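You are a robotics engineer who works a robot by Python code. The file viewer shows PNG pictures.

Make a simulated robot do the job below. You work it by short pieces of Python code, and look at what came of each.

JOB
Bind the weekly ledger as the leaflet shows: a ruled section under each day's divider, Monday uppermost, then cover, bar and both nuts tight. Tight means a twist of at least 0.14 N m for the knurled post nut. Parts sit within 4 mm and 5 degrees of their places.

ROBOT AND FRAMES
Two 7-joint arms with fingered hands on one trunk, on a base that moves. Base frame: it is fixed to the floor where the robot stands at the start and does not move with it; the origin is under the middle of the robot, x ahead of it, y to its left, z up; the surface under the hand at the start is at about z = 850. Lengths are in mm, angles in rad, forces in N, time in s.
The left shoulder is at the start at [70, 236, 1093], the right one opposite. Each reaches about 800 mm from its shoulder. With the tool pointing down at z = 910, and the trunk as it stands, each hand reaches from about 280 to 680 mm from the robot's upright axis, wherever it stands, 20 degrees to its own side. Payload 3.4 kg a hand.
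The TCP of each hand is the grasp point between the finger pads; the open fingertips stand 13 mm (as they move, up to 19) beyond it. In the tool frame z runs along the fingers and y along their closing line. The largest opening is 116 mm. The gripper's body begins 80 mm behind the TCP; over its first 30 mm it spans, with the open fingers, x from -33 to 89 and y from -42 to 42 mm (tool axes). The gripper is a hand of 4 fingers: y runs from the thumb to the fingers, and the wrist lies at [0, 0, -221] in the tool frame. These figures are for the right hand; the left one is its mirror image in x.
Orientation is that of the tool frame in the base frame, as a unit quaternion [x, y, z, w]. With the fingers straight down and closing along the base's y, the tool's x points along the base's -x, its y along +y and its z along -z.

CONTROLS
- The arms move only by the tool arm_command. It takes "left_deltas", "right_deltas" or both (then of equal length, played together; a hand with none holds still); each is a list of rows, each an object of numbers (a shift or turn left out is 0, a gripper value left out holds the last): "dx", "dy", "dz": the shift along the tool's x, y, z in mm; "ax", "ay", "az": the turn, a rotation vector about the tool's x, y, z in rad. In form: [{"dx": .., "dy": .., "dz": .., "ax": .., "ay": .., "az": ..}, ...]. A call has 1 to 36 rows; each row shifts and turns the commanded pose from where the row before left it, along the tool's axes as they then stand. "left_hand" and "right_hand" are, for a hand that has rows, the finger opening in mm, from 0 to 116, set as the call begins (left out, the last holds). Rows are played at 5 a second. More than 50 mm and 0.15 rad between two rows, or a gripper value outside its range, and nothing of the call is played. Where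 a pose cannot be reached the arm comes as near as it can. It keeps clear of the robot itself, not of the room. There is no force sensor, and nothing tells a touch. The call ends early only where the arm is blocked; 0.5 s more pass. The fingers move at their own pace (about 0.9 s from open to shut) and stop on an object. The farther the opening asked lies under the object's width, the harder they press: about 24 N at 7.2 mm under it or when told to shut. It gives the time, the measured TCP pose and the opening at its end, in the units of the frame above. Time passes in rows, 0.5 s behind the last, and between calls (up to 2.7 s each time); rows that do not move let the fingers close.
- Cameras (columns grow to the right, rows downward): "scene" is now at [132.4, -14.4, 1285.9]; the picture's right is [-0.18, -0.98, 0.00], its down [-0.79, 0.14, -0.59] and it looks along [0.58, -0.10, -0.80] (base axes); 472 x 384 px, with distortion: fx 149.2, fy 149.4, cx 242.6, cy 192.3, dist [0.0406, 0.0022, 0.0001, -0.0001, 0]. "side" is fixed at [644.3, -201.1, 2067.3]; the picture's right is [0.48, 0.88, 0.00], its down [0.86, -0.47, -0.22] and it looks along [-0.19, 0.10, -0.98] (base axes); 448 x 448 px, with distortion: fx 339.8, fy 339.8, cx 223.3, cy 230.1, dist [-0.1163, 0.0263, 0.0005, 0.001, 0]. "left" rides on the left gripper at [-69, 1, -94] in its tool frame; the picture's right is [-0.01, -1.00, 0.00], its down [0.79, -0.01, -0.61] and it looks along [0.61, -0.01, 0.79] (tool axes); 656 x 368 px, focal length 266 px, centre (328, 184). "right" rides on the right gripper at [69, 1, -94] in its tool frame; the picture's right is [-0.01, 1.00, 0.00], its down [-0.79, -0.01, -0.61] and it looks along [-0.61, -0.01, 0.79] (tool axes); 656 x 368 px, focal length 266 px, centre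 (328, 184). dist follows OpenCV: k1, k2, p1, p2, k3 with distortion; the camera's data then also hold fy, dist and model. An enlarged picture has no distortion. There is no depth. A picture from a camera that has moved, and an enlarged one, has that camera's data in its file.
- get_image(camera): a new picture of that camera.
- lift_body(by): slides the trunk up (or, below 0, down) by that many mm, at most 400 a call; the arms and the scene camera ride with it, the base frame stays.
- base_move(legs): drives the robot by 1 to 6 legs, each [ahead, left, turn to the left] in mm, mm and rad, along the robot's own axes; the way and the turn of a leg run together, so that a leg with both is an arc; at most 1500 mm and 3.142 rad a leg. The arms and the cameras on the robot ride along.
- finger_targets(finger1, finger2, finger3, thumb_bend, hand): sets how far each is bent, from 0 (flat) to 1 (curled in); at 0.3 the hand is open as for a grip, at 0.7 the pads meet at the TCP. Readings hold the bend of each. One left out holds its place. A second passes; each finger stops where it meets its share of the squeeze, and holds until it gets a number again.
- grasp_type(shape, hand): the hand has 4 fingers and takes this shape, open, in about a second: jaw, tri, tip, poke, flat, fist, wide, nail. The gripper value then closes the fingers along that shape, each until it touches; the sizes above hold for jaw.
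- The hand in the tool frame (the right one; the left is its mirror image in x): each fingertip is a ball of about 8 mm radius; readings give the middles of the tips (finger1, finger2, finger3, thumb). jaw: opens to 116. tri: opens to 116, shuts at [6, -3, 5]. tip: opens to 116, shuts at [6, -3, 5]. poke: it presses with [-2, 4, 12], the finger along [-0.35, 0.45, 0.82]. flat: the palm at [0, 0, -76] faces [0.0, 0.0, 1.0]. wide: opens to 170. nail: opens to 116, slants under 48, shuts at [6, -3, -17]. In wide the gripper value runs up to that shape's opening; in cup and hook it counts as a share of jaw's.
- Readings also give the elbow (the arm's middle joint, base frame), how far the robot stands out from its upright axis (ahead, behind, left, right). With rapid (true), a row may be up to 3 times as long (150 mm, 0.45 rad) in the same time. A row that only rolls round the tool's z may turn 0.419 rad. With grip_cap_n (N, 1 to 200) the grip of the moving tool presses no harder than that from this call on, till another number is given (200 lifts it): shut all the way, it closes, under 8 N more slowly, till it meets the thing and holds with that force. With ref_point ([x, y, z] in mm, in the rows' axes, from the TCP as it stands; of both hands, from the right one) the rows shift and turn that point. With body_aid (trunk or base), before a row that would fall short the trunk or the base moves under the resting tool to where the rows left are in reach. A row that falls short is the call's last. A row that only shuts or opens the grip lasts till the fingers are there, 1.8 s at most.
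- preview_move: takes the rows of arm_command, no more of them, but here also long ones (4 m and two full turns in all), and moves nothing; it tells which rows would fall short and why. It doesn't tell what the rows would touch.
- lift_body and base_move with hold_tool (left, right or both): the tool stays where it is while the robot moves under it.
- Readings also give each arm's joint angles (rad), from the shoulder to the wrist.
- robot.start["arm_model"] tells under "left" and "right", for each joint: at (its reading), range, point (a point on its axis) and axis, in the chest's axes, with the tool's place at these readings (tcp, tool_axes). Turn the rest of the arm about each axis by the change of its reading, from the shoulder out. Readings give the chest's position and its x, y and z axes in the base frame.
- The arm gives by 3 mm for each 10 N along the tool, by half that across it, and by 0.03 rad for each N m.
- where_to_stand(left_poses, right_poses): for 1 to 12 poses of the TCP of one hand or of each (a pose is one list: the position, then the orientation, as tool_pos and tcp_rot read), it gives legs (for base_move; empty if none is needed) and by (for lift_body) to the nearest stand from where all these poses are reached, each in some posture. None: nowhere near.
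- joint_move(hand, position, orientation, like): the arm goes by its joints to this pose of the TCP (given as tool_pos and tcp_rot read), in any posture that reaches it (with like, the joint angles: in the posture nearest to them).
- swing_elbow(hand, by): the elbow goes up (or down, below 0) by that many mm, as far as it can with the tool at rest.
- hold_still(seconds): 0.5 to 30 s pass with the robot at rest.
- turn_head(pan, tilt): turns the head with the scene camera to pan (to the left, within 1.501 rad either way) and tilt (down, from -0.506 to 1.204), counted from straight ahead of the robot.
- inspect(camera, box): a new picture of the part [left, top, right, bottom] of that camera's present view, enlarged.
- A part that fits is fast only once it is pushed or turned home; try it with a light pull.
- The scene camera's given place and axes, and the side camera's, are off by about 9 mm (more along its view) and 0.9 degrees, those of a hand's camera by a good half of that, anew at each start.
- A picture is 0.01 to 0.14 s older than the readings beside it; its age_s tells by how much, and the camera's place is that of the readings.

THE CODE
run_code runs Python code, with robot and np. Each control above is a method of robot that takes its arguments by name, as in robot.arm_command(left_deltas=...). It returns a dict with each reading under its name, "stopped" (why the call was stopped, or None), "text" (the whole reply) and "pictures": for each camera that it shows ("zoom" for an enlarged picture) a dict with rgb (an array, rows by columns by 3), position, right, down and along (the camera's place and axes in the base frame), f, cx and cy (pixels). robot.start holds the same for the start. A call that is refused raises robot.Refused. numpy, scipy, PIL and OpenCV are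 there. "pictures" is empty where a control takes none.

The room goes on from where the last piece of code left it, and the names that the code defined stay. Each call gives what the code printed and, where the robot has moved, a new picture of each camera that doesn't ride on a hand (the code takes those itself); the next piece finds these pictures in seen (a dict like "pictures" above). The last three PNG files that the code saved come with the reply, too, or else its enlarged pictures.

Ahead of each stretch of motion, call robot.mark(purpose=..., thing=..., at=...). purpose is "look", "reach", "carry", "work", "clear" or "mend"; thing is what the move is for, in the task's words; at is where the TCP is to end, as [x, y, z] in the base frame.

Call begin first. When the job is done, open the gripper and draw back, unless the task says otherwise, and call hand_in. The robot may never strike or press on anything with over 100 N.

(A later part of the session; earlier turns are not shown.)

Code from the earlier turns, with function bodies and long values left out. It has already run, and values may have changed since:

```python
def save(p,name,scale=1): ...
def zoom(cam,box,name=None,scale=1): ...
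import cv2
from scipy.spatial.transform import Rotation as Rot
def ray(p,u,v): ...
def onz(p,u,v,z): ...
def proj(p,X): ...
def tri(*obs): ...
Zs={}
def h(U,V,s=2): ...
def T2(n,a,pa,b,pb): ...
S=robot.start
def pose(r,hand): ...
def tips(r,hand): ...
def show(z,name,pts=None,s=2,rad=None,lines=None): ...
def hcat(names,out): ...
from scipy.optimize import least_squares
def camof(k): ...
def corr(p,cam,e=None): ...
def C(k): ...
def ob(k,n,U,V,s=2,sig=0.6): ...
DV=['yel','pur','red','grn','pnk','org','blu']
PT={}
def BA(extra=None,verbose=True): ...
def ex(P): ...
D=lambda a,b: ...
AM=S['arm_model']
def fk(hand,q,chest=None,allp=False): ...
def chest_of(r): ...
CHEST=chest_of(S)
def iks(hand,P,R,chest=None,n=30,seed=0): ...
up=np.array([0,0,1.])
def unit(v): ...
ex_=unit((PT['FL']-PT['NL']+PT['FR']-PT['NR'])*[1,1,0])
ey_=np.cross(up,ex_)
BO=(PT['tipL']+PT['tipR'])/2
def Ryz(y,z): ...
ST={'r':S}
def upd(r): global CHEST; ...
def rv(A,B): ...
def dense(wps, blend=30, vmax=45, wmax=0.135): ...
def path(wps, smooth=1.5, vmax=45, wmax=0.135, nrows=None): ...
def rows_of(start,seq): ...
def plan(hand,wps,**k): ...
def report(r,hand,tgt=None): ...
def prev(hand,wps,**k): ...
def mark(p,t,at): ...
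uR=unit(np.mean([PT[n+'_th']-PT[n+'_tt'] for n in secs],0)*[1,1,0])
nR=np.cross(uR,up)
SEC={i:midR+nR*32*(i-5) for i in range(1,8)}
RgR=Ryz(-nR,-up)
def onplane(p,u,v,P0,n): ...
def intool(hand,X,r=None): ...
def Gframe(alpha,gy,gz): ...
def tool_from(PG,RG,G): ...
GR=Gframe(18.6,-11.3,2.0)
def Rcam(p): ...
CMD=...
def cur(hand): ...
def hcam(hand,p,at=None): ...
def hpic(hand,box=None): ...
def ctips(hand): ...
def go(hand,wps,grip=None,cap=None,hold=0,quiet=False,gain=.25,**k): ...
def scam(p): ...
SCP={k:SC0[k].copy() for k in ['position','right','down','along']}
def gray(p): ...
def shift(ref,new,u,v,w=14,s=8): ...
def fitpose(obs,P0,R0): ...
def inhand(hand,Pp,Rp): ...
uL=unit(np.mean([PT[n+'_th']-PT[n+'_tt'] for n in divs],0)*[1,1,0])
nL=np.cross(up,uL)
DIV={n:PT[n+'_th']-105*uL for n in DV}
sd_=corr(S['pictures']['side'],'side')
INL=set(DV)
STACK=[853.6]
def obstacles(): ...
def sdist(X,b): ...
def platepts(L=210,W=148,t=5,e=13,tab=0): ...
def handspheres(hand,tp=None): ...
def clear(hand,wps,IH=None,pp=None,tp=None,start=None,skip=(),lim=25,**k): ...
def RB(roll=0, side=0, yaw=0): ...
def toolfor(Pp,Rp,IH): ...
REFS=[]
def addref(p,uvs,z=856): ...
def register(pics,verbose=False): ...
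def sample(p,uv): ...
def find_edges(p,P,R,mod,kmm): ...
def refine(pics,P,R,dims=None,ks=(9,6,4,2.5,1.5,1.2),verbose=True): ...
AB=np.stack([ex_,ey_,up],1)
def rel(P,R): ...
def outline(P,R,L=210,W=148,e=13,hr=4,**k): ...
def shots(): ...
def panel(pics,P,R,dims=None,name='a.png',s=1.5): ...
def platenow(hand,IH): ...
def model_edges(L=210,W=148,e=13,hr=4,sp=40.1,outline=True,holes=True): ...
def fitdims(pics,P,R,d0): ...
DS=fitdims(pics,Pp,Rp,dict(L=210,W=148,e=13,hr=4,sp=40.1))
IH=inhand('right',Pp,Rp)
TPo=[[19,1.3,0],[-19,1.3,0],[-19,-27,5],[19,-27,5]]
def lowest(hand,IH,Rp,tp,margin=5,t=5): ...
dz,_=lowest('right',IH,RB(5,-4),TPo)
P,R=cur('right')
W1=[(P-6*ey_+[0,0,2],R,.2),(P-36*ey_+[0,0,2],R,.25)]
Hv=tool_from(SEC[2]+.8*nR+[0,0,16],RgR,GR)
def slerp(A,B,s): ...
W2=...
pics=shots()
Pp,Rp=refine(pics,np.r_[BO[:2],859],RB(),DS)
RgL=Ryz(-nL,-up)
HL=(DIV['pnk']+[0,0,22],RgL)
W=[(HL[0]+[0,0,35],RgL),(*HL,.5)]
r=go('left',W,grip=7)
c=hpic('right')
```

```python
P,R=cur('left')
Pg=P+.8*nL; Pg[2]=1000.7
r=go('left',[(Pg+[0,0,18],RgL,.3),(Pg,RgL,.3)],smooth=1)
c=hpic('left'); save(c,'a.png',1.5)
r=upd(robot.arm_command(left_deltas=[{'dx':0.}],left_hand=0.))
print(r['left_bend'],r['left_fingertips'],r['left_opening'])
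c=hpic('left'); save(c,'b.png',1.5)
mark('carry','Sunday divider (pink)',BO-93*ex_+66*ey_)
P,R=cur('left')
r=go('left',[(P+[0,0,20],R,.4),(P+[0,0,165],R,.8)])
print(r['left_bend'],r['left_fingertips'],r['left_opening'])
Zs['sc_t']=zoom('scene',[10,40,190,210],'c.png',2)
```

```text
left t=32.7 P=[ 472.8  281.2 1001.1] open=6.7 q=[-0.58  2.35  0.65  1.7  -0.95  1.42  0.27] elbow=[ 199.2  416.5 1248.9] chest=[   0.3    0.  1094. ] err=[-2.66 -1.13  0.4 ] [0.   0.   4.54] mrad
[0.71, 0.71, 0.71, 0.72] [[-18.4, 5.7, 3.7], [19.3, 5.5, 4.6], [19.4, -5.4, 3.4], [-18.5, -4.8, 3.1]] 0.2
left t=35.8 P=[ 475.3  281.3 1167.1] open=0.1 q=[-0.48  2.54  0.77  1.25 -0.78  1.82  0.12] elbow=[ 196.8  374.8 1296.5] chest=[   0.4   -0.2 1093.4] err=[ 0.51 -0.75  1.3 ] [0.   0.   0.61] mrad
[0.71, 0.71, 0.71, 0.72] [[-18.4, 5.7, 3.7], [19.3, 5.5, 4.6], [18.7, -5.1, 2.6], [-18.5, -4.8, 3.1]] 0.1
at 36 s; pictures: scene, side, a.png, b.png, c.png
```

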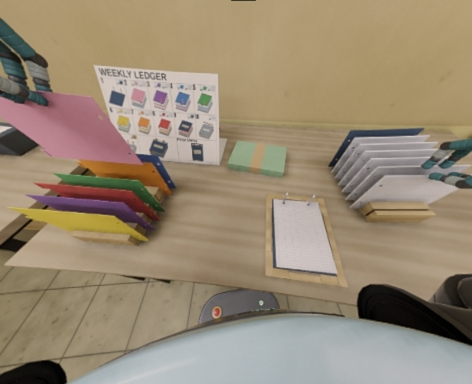

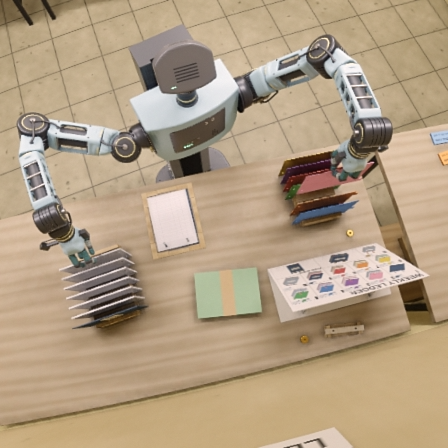

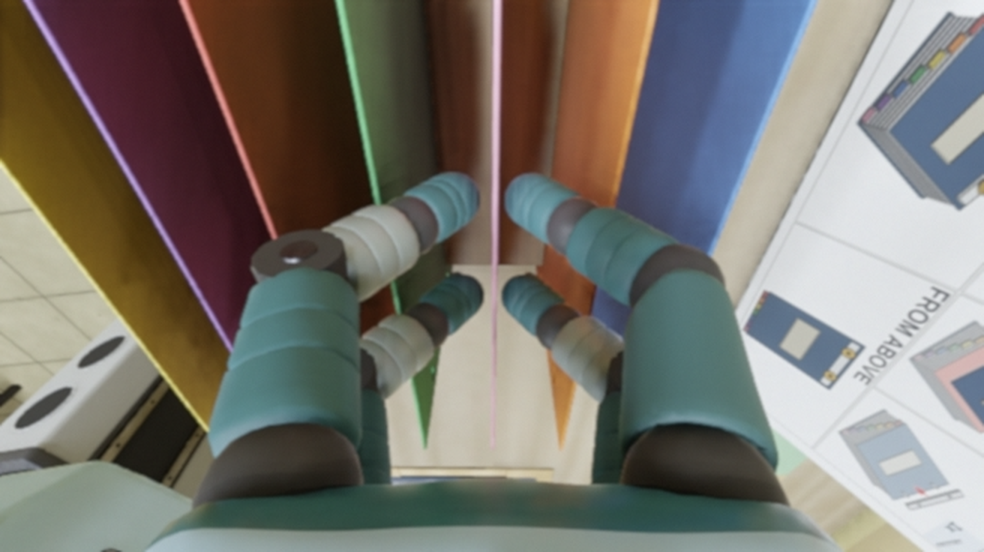

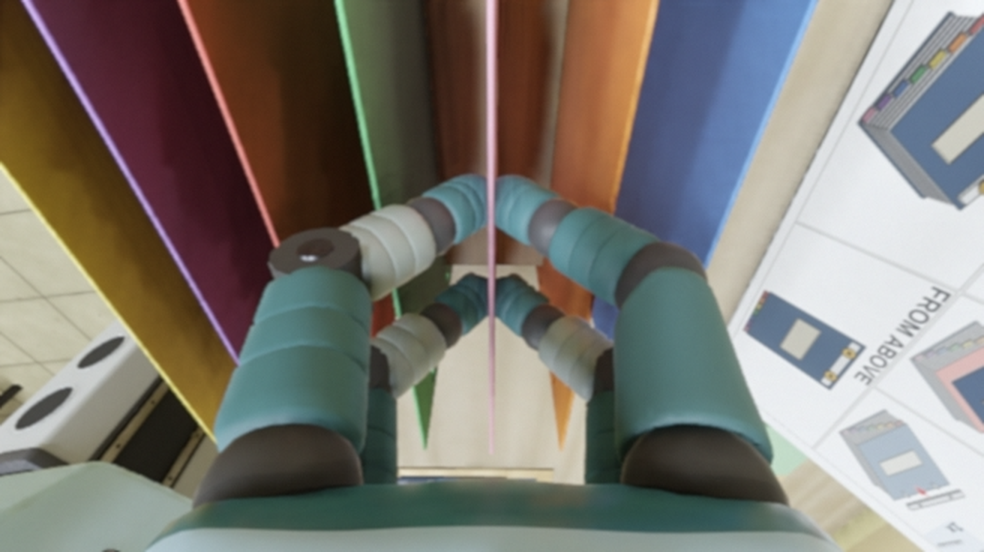

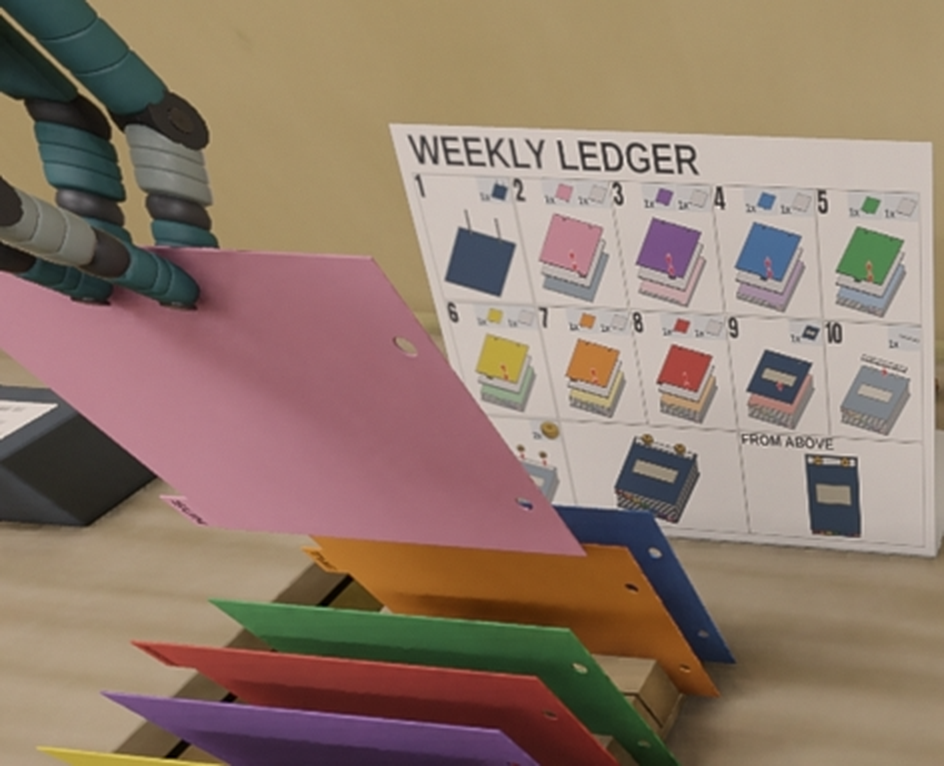

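```python
INL.discard('pnk')
def track(hand,seq,q0=None):
    q=np.array(ST['r'][hand+'_joint angles']) if q0 is None else q0; lo,hi=np.array(AM[hand]['range']).T; out=[]
    for P,R in seq:
        qp=np.clip(q,lo+1e-3,hi-1e-3)
        def f(x):
            p,r=fk(hand,x); return np.r_[(p-P)/100,Rot.from_matrix(r@R.T).as_rotvec(),.02*(x-qp)]
        q=least_squares(f,qp,bounds=(lo,hi),max_nfev=15).x; out.append(q)
    return out
def armclear(hand,wps,start=None,lim=60):
    seq=path([start or CMD[hand]]+list(wps),nrows=20); B=obstacles(); res={}
    for j,q in enumerate(track(hand,seq)):
        pp=fk(hand,q,allp=True)[2]; X=np.linspace(pp[3],pp[5],10)
        for b in B:
            d=sdist(X,B[b]).min()-48
            if d<res.get(b,(1e9,))[0]: res[b]=(round(float(d)),j)
    print('forearm',{k:v for k,v in res.items() if v[0]<lim},'end q',q,'elbow',pp[3])
IHL=(np.array([92,.75,68.]),np.array([[1,0,0],[0,0,1.],[0,-1,0]]))
PD=platepts(t=1.5,tab=14)
def carryL(T):
    P,R=cur('left')
    return [(P+(T[0]-P)*np.array([.45,.45,0])+[0,0,-25],slerp(R,T[1],.45)),(T[0]+(P-T[0])*np.array([.08,.08,0])+[0,0,75],slerp(R,T[1],.92)),T]
T=toolfor(BO+[0,0,30],RB(2,5),IHL); W=carryL(T)
clear('left',W,IHL,PD,lim=50); armclear('left',W); prev('left',W)
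```

```text
{('plate', 'yel'): (17.2, 19), ('plate', 'red'): (-0.7, 13), ('plate', 'pur'): (-0.8, 17), ('plate', 'grn'): (2.8, 7), ('plate', 'org'): (34.8, 0), ('plate', 'post-1'): (24.8, 59), ('plate', 'post1'): (31.7, 59), ('plate', 'chest'): (33.3, 49)}
forearm {'yel': (33, 19), 'red': (46, 17), 'pur': (38, 19), 'grn': (58, 16)} end q [-1.15  2.57  0.97  2.27  1.16  0.25  0.42] elbow [ 296.24  365.07 1177.54]
18 rows: left hand would fall short: row 16, 17, 18 (row 16: joint 1, 2 at its end (1 is at the shoulder); short by 29.0 mm and 0.07 rad; another posture of the arm reaches the last pose; with body_aid the robot looks for a place from which the rows are in reach)
left fingertips at the last pose, as now bent (base frame): [[281.0, -145.0, 961.0], [317.0, -156.0, 960.0], [318.0, -154.0, 949.0], [281.0, -143.0, 950.0]]
at 36 s; pictures: scene, side
```

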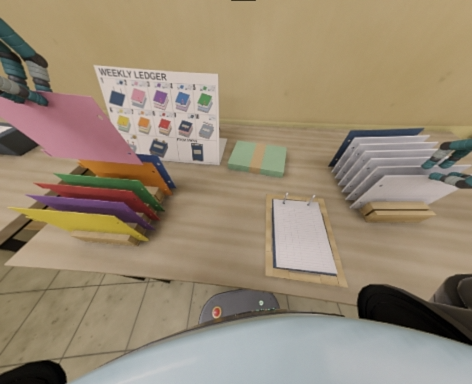

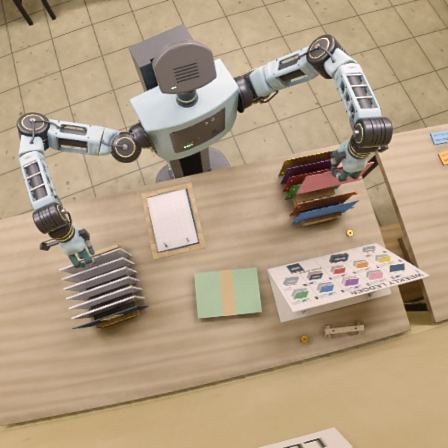

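```python
def tf(ex0,ey0,yaw_deg,dz=0):
    b=ex0*ex_+ey0*ey_+[0,0,dz]; Rb=Rot.from_euler('z',yaw_deg,degrees=True).as_matrix()
    return lambda w:(Rb.T@(w[0]-b),Rb.T@w[1])
def prevw(hand,wps):
    t=robot.preview_move(**{hand+'_deltas':rows_of(CMD[hand],[w[:2] for w in wps])})['text']; return t.split('\n')[0]
Tlow=toolfor(BO+[0,0,-32],RB(6,8),IHL); Thi=toolfor(BO+[0,0,25],RB(10,3),IHL)
def cycL(n):
    g=(DIV[n]-[0,0,6],RgL);u=(DIV[n]+[0,0,160],RgL); m=((u[0]+Thi[0])/2*[1,1,0]+[0,0,1150],slerp(RgL,Thi[1],.5))
    return [u,g,u,m,Thi,Tlow,Thi,m]
TR=toolfor(BO+[0,0,-30],RB(5,-4),IH); TRh=toolfor(BO+[0,0,25],RB(10,0),IH)
def cycR(i):
    g=tool_from(SEC[i]-[0,0,17],RgR,GR);u=(g[0]+[0,0,80],g[1]); m=((u[0]+TRh[0])/2*[1,1,0]+[0,0,1060],slerp(u[1],TRh[1],.5))
    return [u,g,u,m,TRh,TR,TRh,m]
for st in [(0,0,-15.7),(0,-60,-15.7),(0,-120,-15.7),(0,-60,-25),(0,-120,0)]:
    f=tf(*st); print(st)
    print(' L',prevw('left',[f(w) for w in cycL('pnk')[3:]+cycL('yel')]))
    print(' L',prevw('left',[f(w) for w in cycL('pnk')[3:]+cycL('blu')]))
    print(' R',prevw('right',[f(w) for w in cycR(2)]))
    print(' R',prevw('right',[f(w) for w in cycR(7)]))
sc_=corr(S['pictures']['scene'],'scene')
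def tab(X): X=np.array(X); return np.array([X@ex_,X@ey_,X[2]])
print('edge',[tab(onz(sd_,*q,850)) for q in [(0,226),(350,141),(411,333),(0,424)]],[tab(onz(sc_,*q,850)) for q in [(5,264),(355,305)]])
print([tab(x) for x in [(864.8,365.9,1117),(754.5,-37.7,1116),(607,-1,856),(922,130,875),(883,-8,862),(643,339,862),BO]])
```

```text
(0, 0, -15.7)
 L left hand would fall short: row 3, 11 (row 3: joint 1, 2 at its end (1 is at the shoulder); short by 19.0 mm and 0.035 rad; another posture of the arm reaches the last pose; with body_aid the robot looks for a place from which the rows are in reach)
 L left hand would fall short: row 3, 11 (row 3: joint 1, 2 at its end (1 is at the shoulder); short by 19.0 mm and 0.035 rad; another posture of the arm reaches the last pose; with body_aid the robot looks for a place from which the rows are in reach)
 R every row is in reach
 R every row is in reach
(0, -60, -15.7)
 L every row is in reach
 L every row is in reach
 R every row is in reach
 R every row is in reach
(0, -120, -15.7)
 L every row is in reach
 L left hand would fall short: row 9 (row 9: joint 2, 6 at its end (1 is at the shoulder); short by 147.0 mm and 0.681 rad; another posture of the arm reaches the last pose; with body_aid the robot looks for a place from which the rows are in reach)
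 R every row is in reach
 R every row is in reach
(0, -60, -25)
 L every row is in reach
 L every row is in reach
 R every row is in reach
 R every row is in reach
(0, -120, 0)
 L left hand would fall short: row 1, 3, 6, 11 (row 1: joint 2, 6 at its end (1 is at the shoulder); short by 70.0 mm and 0.681 rad; another posture of the arm reaches the last pose; with body_aid the robot looks for a place from which the rows are in reach)
 L left hand would fall short: row 1, 3, 6, 7, 8, 9, 10, 11, 13 (row 1: joint 2, 6 at its end (1 is at the shoulder); short by 70.0 mm and 0.681 rad; the last pose is in reach with the trunk moved by 50.0 mm; with body_aid the robot looks for a place from which the rows are in reach)
 R every row is in reach
 R every row is in reach
edge [array([ 197.  , -797.17,  850.  ]), array([164.44, 625.64, 850.  ]), array([929.77, 619.22, 850.  ]), array([ 913.78, -878.44,  850.  ])] [array([171.26, 620.4 , 850.  ]), array([ 169.01, -230.76,  850.  ])]
[array([ 733.15,  586.73, 1117.  ]), array([ 736.45,  168.35, 1116.  ]), array([584.52, 163.67, 856.  ]), array([852.18, 375.19, 875.  ]), array([852.07, 231.78, 862.  ]), array([526.96, 500.69, 862.  ]), array([ 421.37, -127.47,  918.45])]
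at 36 s; pictures: scene, side
```

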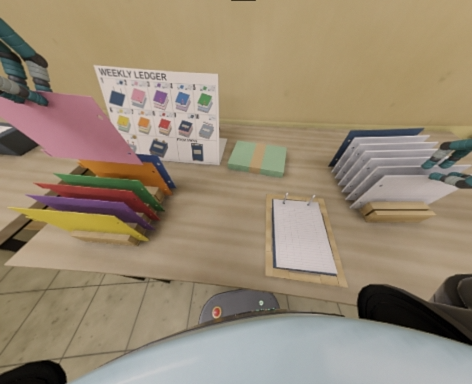

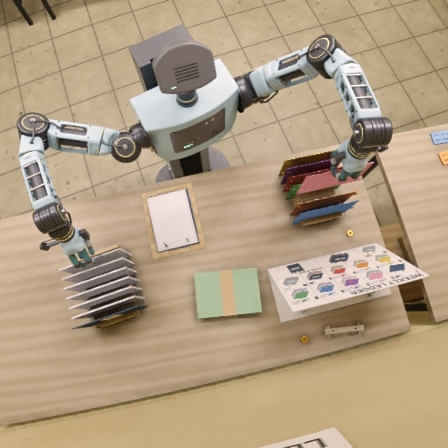

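```python
def basepose(r):
    x,y,t=r['robot x, y, heading']; return np.array([x,y,0.]),Rot.from_euler('z',t).as_matrix()
def leg_to(bxy,yaw):
    b,Rb=basepose(ST['r']); d=(Rb.T@(np.r_[bxy[:2],0]-b))[:2]; th=yaw-ST['r']['robot x, y, heading'][2]
    V=np.array([[np.sin(th),-(1-np.cos(th))],[1-np.cos(th),np.sin(th)]])/th if abs(th)>1e-4 else np.eye(2)
    a=np.linalg.solve(V,d); return [float(a[0]),float(a[1]),float(th)]
def ride(old,new):
    (b0,R0),(b1,R1)=basepose(old),basepose(new)
    for hd in CMD:
        P,R=CMD[hd]; Q=(R1@R0.T@(P-b0)+b1,R1@R0.T@R); M=pose(new,hd); print(hd,'reading - carried',M[0]-Q[0],rv(Q[1],M[1])*1e3)
        CMD[hd]=((Q[0]+M[0])/2,slerp(Q[1],M[1],.5))
old=ST['r']; leg=leg_to(-64*ey_,np.radians(-18)); print(leg)
r=upd(robot.base_move(legs=[leg])); print(r['text']); ride(old,r)
a=zoom('scene',[150,150,330,300],'a.png',2); Zs['sc_b2']=a
show(C('sc_b2'),'a.png',[PT[n] for n in ['tipL','tipR','oFL','oFR','oNL','oNR']])
```

```text
[-8.883607869221413, -64.7528683969482, -0.3131592653589793]
time_s: 37.4
left_tool_pos: [519.9, 56.6, 1165.6]
left_tcp_rot: [-0.47, 0.883, 0.0, -0.001]
left_opening: 0.1
left_shape: jaw
left_bend: [0.71, 0.71, 0.71, 0.72]
left_fingertips: [[-18.4, 5.7, 3.7], [19.3, 5.5, 4.6], [18.7, -5.1, 2.6], [-18.5, -4.8, 3.1]]
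left_joint angles: [-0.48, 2.541, 0.771, 1.253, -0.778, 1.82, 0.119]
left_elbow: [285.0, 232.3, 1293.6]
right_tool_pos: [110.7, -636.8, 1020.7]
right_tcp_rot: [-0.514, 0.843, -0.137, 0.082]
right_opening: 12.9
right_shape: fingers
right_bend: [0.74, 0.74, 0.57, 0.57]
right_fingertips: [[19.1, 1.1, 0.2], [-18.5, 1.6, -0.1], [-19.3, -27.2, 5.0], [19.3, -26.9, 3.6]]
right_joint angles: [1.107, 2.278, -0.867, 2.117, -1.183, 1.374, 0.129]
right_elbow: [-225.3, -478.0, 1183.0]
trunk travel left (down, up): [-600.0, 340.0]
robot x, y, heading: [-19.2, -64.3, -0.317]
stands out: [529.0, 263.0, 450.0, 593.0]
chest position: [-16.9, -63.2, 1092.7]
chest axes: [[0.9495, -0.3139, -0.0017], [0.3139, 0.9495, -0.001], [0.002, 0.0004, 1.0]]
head pan, tilt: [-0.176, 0.932]
left reading - carried [ 1.75  0.78 -0.53] [-0.94  1.77 -0.52]
right reading - carried [-0.01  2.42  0.34] [-3.37  2.63  2.07]
at 37 s; pictures: scene, side, a.png
```

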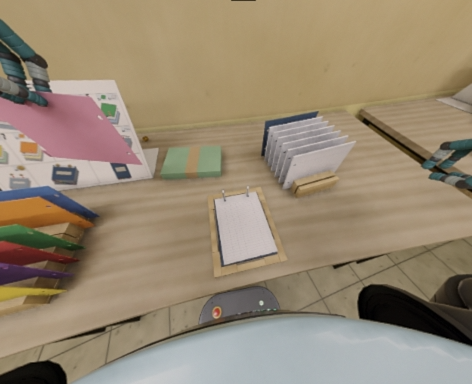

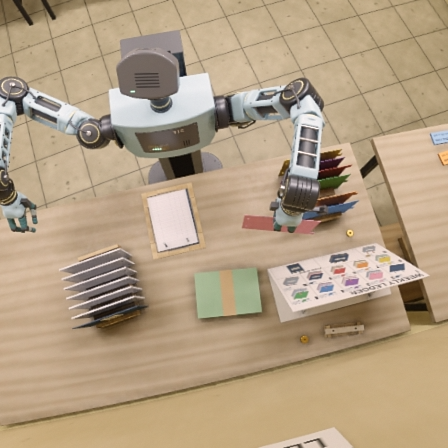

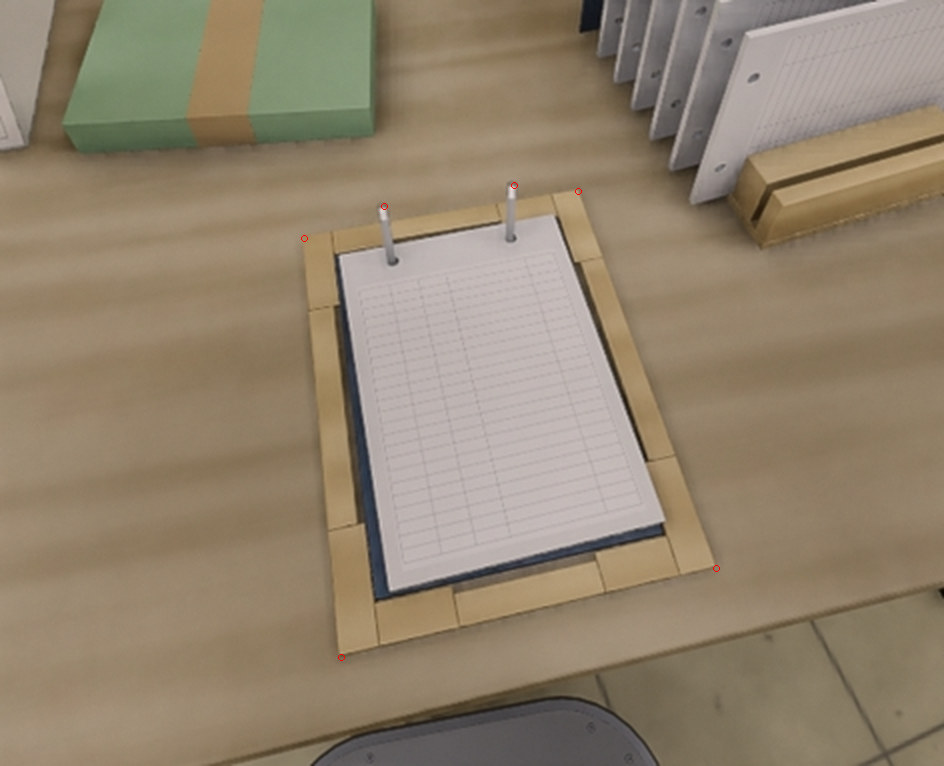

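```python
BOXA=[180,140,330,285];BOXB=[200,165,278,228]
Zs['sc_A']=zoom('scene',BOXA);Zs['sc_B']=zoom('scene',BOXB)
pts=[PT[n] for n in ['tipL','tipR','oFL','oFR','oNL','oNR']]
show(C('sc_A'),'a.png',pts,s=2.5); show(C('sc_B'),'b.png',pts,s=2.5)
for k in ['sc_A','sc_B']: print((proj(C(k),pts)+.5)*2.5-.5)
```

```text
[[380.13 332.24]
 [548.02 304.39]
 [276.88 373.18]
 [630.5  313.1 ]
 [324.81 912.37]
 [808.32 797.96]]
[[ 350.28  380.01]
 [ 730.97  316.86]
 [ 116.16  472.85]
 [ 917.97  336.63]
 [ 224.84 1695.41]
 [1321.16 1435.99]]
at 37 s; pictures: a.png, b.png
```

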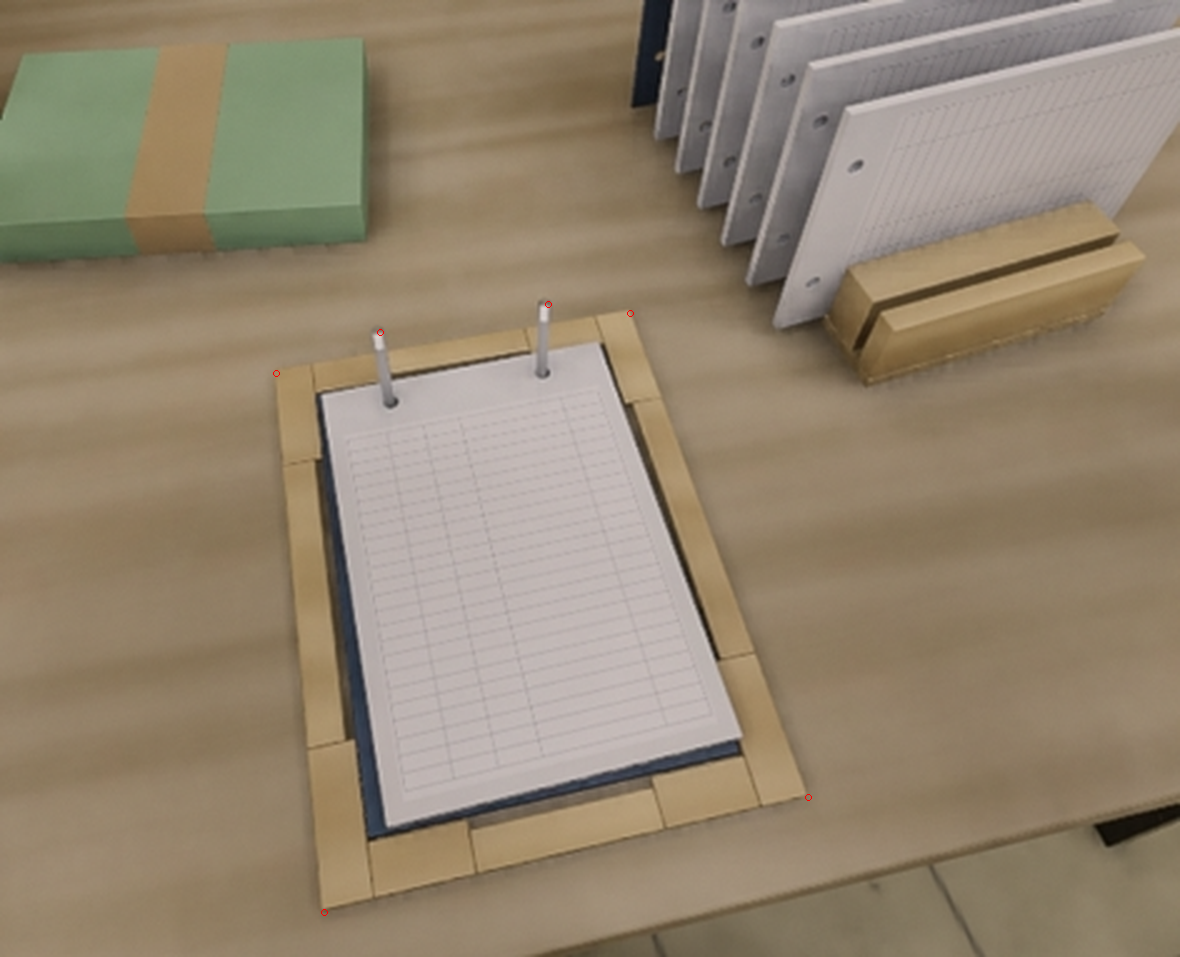

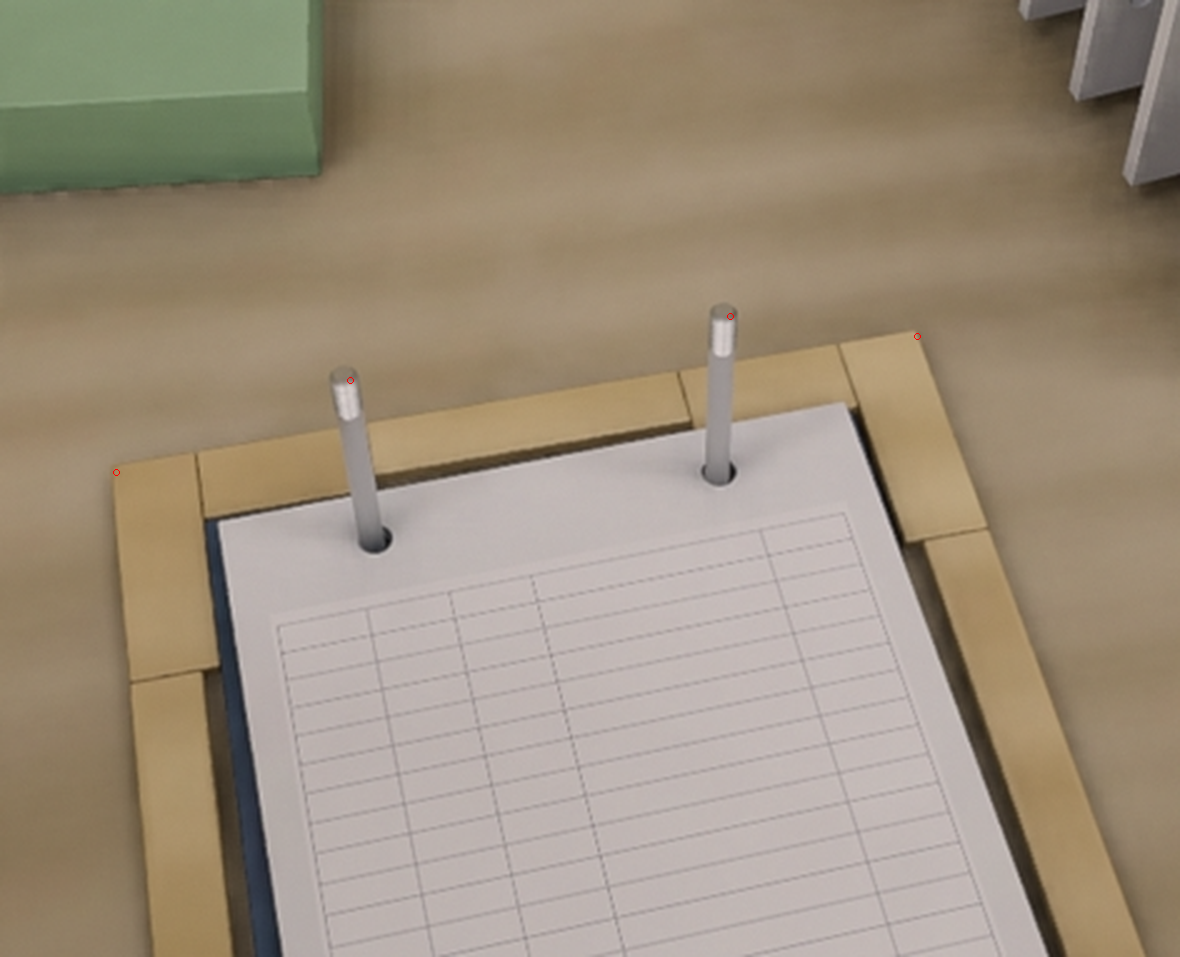

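```python
def pnp(obs):
    def f(x):
        e=x*[1,1,1,1e-3,1e-3,1e-3]
        return np.concatenate([(proj(corr(p,'scene',e),X)[0]-np.array(uv))/sg for p,X,uv,sg in obs]+[x/np.array([2,2,2,4,4,4.])])
    s=least_squares(f,np.zeros(6)); print(s.x,s.fun[:-6].reshape(-1,2)*np.array([o[3] for o in obs])[:,None])
    return corr(obs[0][0],'scene',s.x*[1,1,1,1e-3,1e-3,1e-3])
A_,B_=C('sc_A'),C('sc_B'); print(A_['position'],B_['position'])
SC0=pnp([(B_,PT['tipL'],h(343,374,2.5),.3),(B_,PT['tipR'],h(724,310.5,2.5),.3),(B_,PT['oFL'],h(113,467,2.5),1),(B_,PT['oFR'],h(915,331,2.5),1),(A_,PT['oNL'],h(321,910,2.5),.7),(A_,PT['oNR'],h(805,795,2.5),.7),(A_,PT['s3_th'],h(809,65,2.5),1),(A_,PT['s4_th'],h(772,24,2.5),1)])
for k in SCP: SCP[k]=SC0[k].copy()
REFS.clear()
addref(scam(Zs['sc_A']),[h(*q,2.5) for q in [(275,370),(629,311),(321,910),(805,795),(284,464),(661,398),(307,748),(753,653),(373,897),(476,873),(663,828),(762,805),(313,364),(527,328),(598,317)]])
addref(scam(Zs['sc_A']),[h(*q,2.5) for q in [(365,240),(362,205),(363,40),(228,44),(160,47),(127,218),(206,213),(214,249),(137,254),(866,382),(1143,258),(880,313),(1097,826)]],z=875)
addref(scam(Zs['sc_B']),[h(*q,2.5) for q in [(113,467),(915,331),(320,174),(309,90),(196,453),(679,372),(839,344),(131,681),(987,528)]])
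def shots():
    a1=zoom('scene',BOXA);a2=zoom('scene',BOXB);b1=zoom('side',[120,165,225,270]);b2=zoom('side',[140,205,215,280])
    a1,a2=register([a1,a2]); return [a1,corr(b1,'side'),a2,corr(b2,'side')]
_ob=obstacles
def obstacles():
    B=_ob(); b,Rb=basepose(ST['r']); B['chest']=(b+[0,0,CHEST[0][2]],Rb,np.array([145,175,140.]))
    a=np.arctan2(735-585,1117-856); A=np.stack([np.cos(a)*ex_-np.sin(a)*up,ey_,np.sin(a)*ex_+np.cos(a)*up],1)
    B['leaflet']=(660*ex_+376*ey_+[0,0,986],A,np.array([2,212,151.])); return B
register([Zs['sc_A'],Zs['sc_B']],True)
T=toolfor(BO+[0,0,30],RB(2,5),IHL); P,R=cur('left')
W=[(T[0]+(P-T[0])*np.array([.3,.3,0])+[0,0,130],slerp(R,T[1],.7)),T]
for W in ([T],W): clear('left',W,IHL,PD,lim=50); armclear('left',W); prev('left',W)
```

```text
[ 100.47 -119.03 1284.15] [ 100.47 -119.03 1284.15]
[ 1.85  0.98  0.06 -0.64 -0.88  0.88] [[ 0.08  0.01]
 [ 0.02  0.05]
 [-1.06  0.27]
 [-1.04 -0.03]
 [ 0.15 -0.36]
 [ 0.02 -0.13]
 [ 0.46 -0.26]
 [ 1.37 -0.37]]
reg 51 [-0.01 -0.01 -0.03 -0.01  0.02 -0.03] med res px 0.019347889657296946
{('plate', 'blu'): (33.5, 8), ('plate', 'post-1'): (24.8, 59), ('plate', 'post1'): (31.7, 59)}
forearm {'yel': (5, 19), 'red': (8, 18), 'pur': (-3, 19), 'grn': (25, 17), 'org': (58, 16)} end q [-1.15  2.    0.66  2.35  0.59  0.51  0.67] elbow [ 319.55  328.04 1124.92]
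19 rows: every row is in reach
left fingertips at the last pose, as now bent (base frame): [[280.0, -147.0, 964.0], [317.0, -157.0, 963.0], [317.0, -155.0, 952.0], [280.0, -145.0, 953.0]]
{('plate', 'blu'): (33.6, 7), ('plate', 'post-1'): (24.8, 59), ('plate', 'post1'): (31.7, 59)}
forearm {'yel': (5, 19), 'red': (9, 19), 'pur': (-3, 19), 'grn': (29, 18)} end q [-1.15  2.    0.66  2.35  0.59  0.51  0.67] elbow [ 319.55  328.04 1124.92]
19 rows: every row is in reach
left fingertips at the last pose, as now bent (base frame): [[280.0, -147.0, 964.0], [317.0, -157.0, 963.0], [317.0, -155.0, 952.0], [280.0, -145.0, 953.0]]
at 37 s; pictures: scene, side
```

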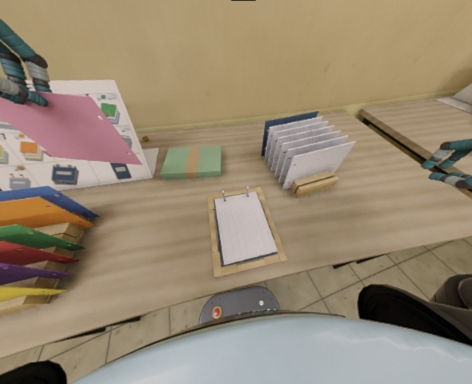

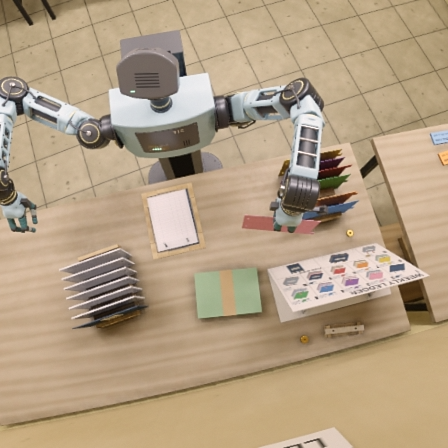

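```python
def family(hand,T,chest=None,cond=lambda q:q[1]>1.57,n=60,names=None):
    sol=[q for q in iks(hand,*T,chest=chest,n=n) if cond(q)]; sol.sort(key=lambda q:fk(hand,q,chest,allp=True)[2][3][2]); B=obstacles()
    for q in sol[::max(1,len(sol)//7)]+sol[-1:]:
        pp=fk(hand,q,chest,allp=True)[2]; X=np.linspace(pp[3],pp[5],20); d={b:sdist(X,B[b]).min() for b in (names or B)}; b=min(d,key=d.get)
        print('  ',q,pp[3],b,round(d[b]))
family('left',toolfor(BO+[0,0,-30],RB(6,8),IHL),names=list(INL))
print('trunk +100'); family('left',toolfor(BO+[0,0,-30],RB(6,8),IHL),chest=(CHEST[0]+[0,0,100],CHEST[1]),names=list(INL))
z=corr(zoom('side',[230,60,350,240]),'side'); pp=fk('left',ST['r']['left_joint angles'],allp=True)[2]
show(z,'a.png',np.linspace(pp[3],pp[5],4),rad=40)
```

```text
[-1.14  2.2   0.5   2.26  0.84  0.61  0.43] [ 347.58  289.11 1140.76] pur 46
   [-1.12  2.23  0.47  2.26  0.88  0.63  0.4 ] [ 349.62  283.96 1146.51] pur 50
   [-1.12  2.23  0.46  2.26 -2.25 -0.63 -2.74] [ 349.86  283.32 1147.17] pur 50
   [-1.05  2.34  0.37  2.26 -2.11 -0.72 -2.84] [ 356.34  261.9  1167.94] red 63
   [-1.05  2.34  0.37  2.26 -2.11 -0.72 -2.84] [ 356.34  261.9  1167.94] red 63
trunk +100
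at 37 s; pictures: a.png
```

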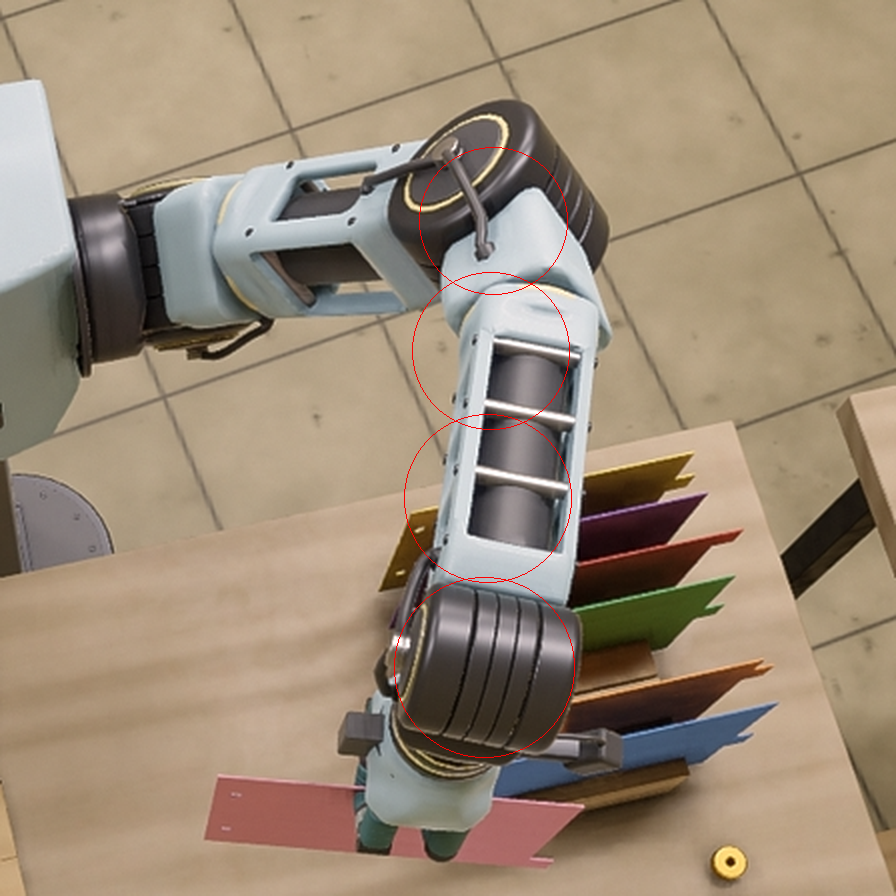

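```python
def forearm(hand,q=None):
    pp=fk(hand,ST['r'][hand+'_joint angles'] if q is None else q,allp=True)[2]; X=np.linspace(pp[4],pp[5],20); B=obstacles()
    d={b:round(float(sdist(X,B[b]).min()-38)) for b in B}; return {b:v for b,v in d.items() if v<60}
T=toolfor(BO+[0,0,45],RB(2,6),IHL)
r=go('left',[T],wmax=.11)
print(forearm('left'),r['left_fingertips'])
pics=shots(); DD=dict(DS)
Pp,Rp=refine(pics,*platenow('left',IHL),DD,ks=(14,9,6,4,2.5,1.5,1.2)); rel(Pp,Rp)
panel(pics[:2],Pp,Rp,DD,name='a.png');panel(pics[2:],Pp,Rp,DD,name='b.png')
print(inhand('left',Pp,Rp))
c=hpic('left'); save(c,'c.png',1.5)
```

```text
left t=42.5 P=[ 299.8 -147.1  974.7] open=0.2 q=[-1.05  1.97  0.65  2.39  0.53  0.48  0.8 ] elbow=[ 308.2  333.4 1130.7] chest=[ -20.4  -63.5 1090.3] err=[-1.28 -0.17  1.68] [3.58 1.74 3.79] mrad
{'yel': 23, 'red': 23, 'pur': 16, 'grn': 42} [[-18.9, 7.0, 2.5], [19.3, 5.5, 4.6], [18.8, -4.5, 4.6], [-18.5, -4.8, 3.1]]
fit n=421 med=0.24 inl=0.86
holes vs post tips: R [-0.99  1.92 36.4 ] L [-0.16  1.05 48.13] yaw,roll,side [-0.21  2.63  8.44]
(array([91.77, -2.44, 66.82]), array([[ 1.  ,  0.01,  0.01],
       [-0.01,  0.04,  1.  ],
       [ 0.01, -1.  ,  0.04]]))
at 42 s; pictures: scene, side, a.png, b.png, c.png
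```

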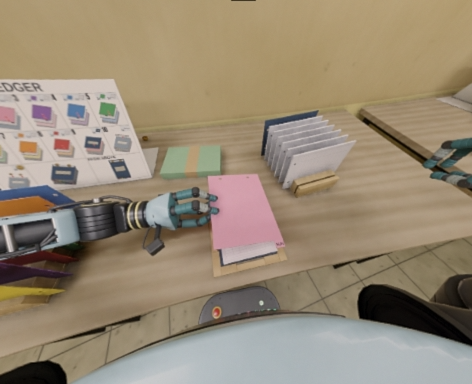

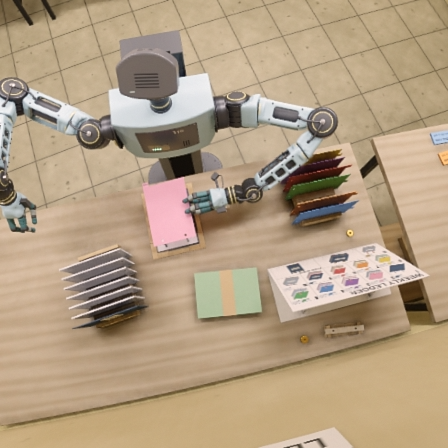

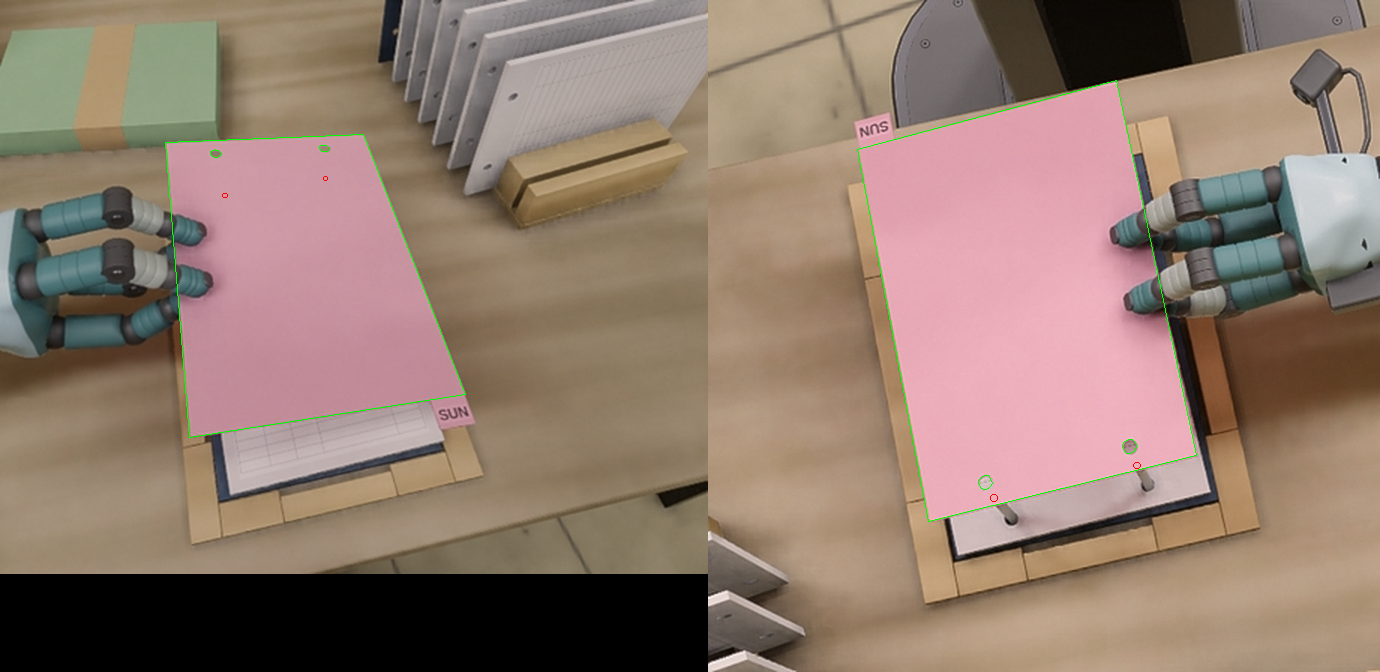

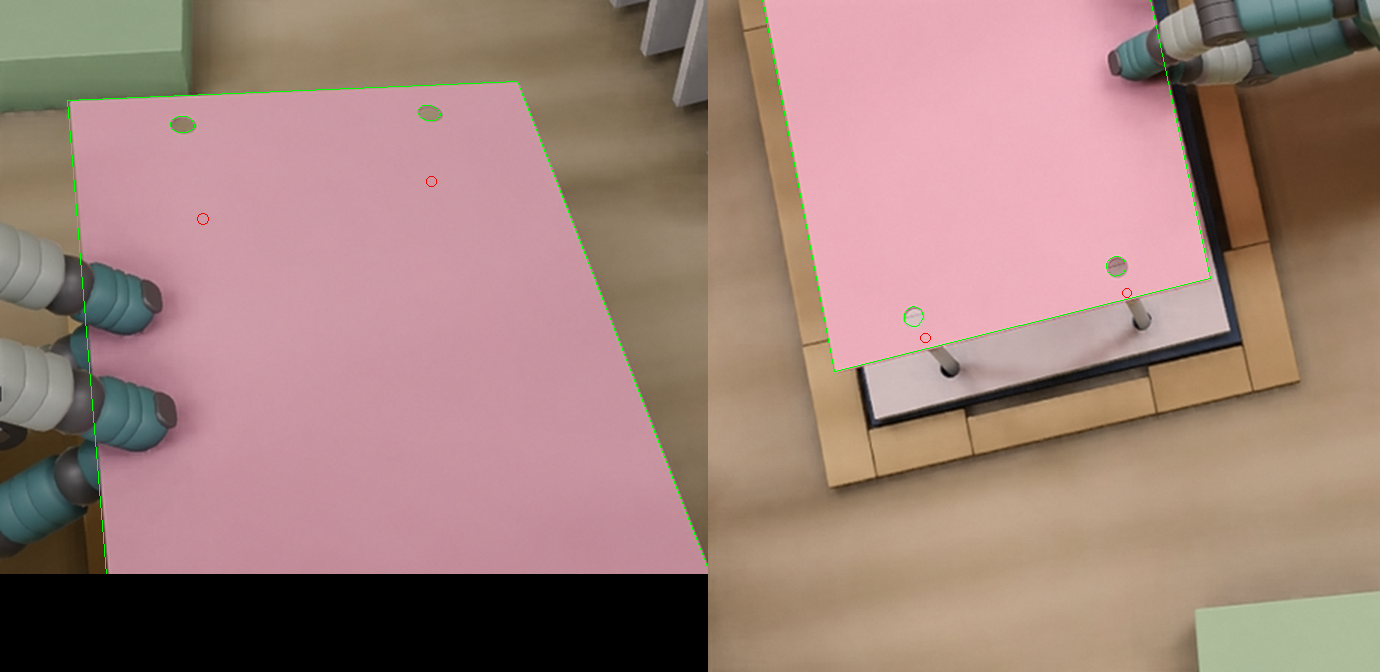

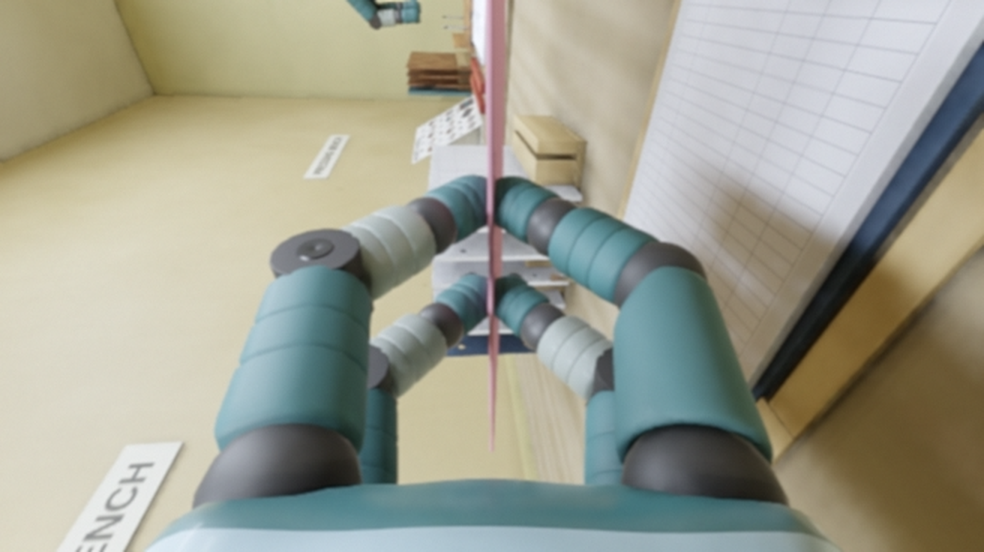

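```python
def register(pics,verbose=False):
    base=dict(pics[0]); base.update({k:SC0[k] for k in SCP}); M=[]
    dz=pics[0]['position'][2]-SCZ0; t0=Rcam(SC0).T@np.array([0,0,dz]); x=np.r_[t0,0,0,0]; k6=np.array([1,1,1,1e-3,1e-3,1e-3])
    for it in range(2):
        M=[]
        for p in pics:
            p=dict(p); p.update({k:SC0[k] for k in SCP}); H,W=p['rgb'].shape[:2]; pc=corr(p,'scene',x*k6)
            for ref,Xs in REFS:
                s=p['f']/ref['f']; src=ref['rgb'].astype(np.uint8)
                if s<.9: src=cv2.GaussianBlur(src,(0,0),.45/s)
                for X in Xs:
                    uv=proj(pc,X)[0]
                    if not(0<uv[0]<W and 0<uv[1]<H): continue
                    u0=proj(ref,X)[0]; A=np.array([[s,0,uv[0]-s*u0[0]],[0,s,uv[1]-s*u0[1]]])
                    d=shift({'rgb':cv2.warpAffine(src,A,(W,H),flags=cv2.INTER_CUBIC)},p,*uv,w=int(7*max(1,s)**.7),s=6 if it==0 else 3)
                    if d is not None and d[2]>.88: M.append((p,X,uv+d[:2]))
        def f(x):
            return np.concatenate([(proj(corr(p,'scene',x*k6),X)[0]-uv)/.25 for p,X,uv in M]+[(x-np.r_[t0,0,0,0])/np.array([1.2,1.2,1.2,1.5,1.5,1.])])
        s=least_squares(f,x,loss='cauchy',f_scale=3 if it==0 else 1); x=s.x
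    q=corr(base,'scene',x*k6)
    for k in SCP: SCP[k]=q[k]
    if verbose or len(M)<8: print('reg',len(M),x,'med res px',np.median(np.abs(s.fun[:-6]))*.25 if M else None)
    return [scam(p) for p in pics]
SCZ0=Zs['sc_A']['position'][2]
register([zoom('scene',BOXA),zoom('scene',BOXB)],True)
r=upd(robot.swing_elbow(hand='left',by=70)); report(r,'left',cur('left')); print(forearm('left'))
pics=shots(); Pp,Rp=refine(pics,Pp,Rp,DD); rel(Pp,Rp); IHL2=inhand('left',Pp,Rp)
W=[(*toolfor(BO+[0,0,9],RB(3,4),IHL2),.5)]
clear('left',W,IHL2,PD)
r=go('left',W,gain=0); print(forearm('left'))
pics=shots(); Pp,Rp=refine(pics,*platenow('left',IHL2),DD); rel(Pp,Rp); IHL2=inhand('left',Pp,Rp)
panel(pics[2:],Pp,Rp,DD,name='b.png')
```

```text
reg 19 [ 1.07  1.92  1.58  0.57 -0.23  0.37] med res px 0.06981065342091597
left t=43.7 P=[ 300.1 -147.4  974.8] open=0.1 q=[-0.79  2.25  0.33  2.38  0.99  0.68  0.42] elbow=[ 322.3  292.6 1197.3] chest=[ -19.1  -64.1 1093.6] err=[-0.66 -0.43  1.36] [2.11 7.27 0.18] mrad
{'red': 50, 'pur': 51, 'grn': 59}
fit n=421 med=0.24 inl=0.86
holes vs post tips: R [-1.18  1.3  36.17] L [-0.05  0.39 48.15] yaw,roll,side [-0.41  2.65  8.62]
{('plate', 'post-1'): (4.5, 59), ('plate', 'post1'): (10.4, 59)}
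left t=45.1 P=[ 299.1 -148.2  936.7] open=0.1 q=[-1.07  2.25  0.41  2.29  1.    0.75  0.25] elbow=[ 345.5  282.3 1154.5] chest=[ -19.1  -64.2 1093.6] err=[-1.31 -0.25  1.2 ] [ 3.63  0.61 -6.48] mrad
{'yel': 34, 'red': 13, 'pur': 16, 'grn': 27, 'table': 56}
fit n=419 med=0.24 inl=0.88
holes vs post tips: R [-1.56 -0.91  5.72] L [-0.96 -1.13 11.65] yaw,roll,side [-0.22  2.83  4.25]
at 45 s; pictures: scene, side, b.png
```

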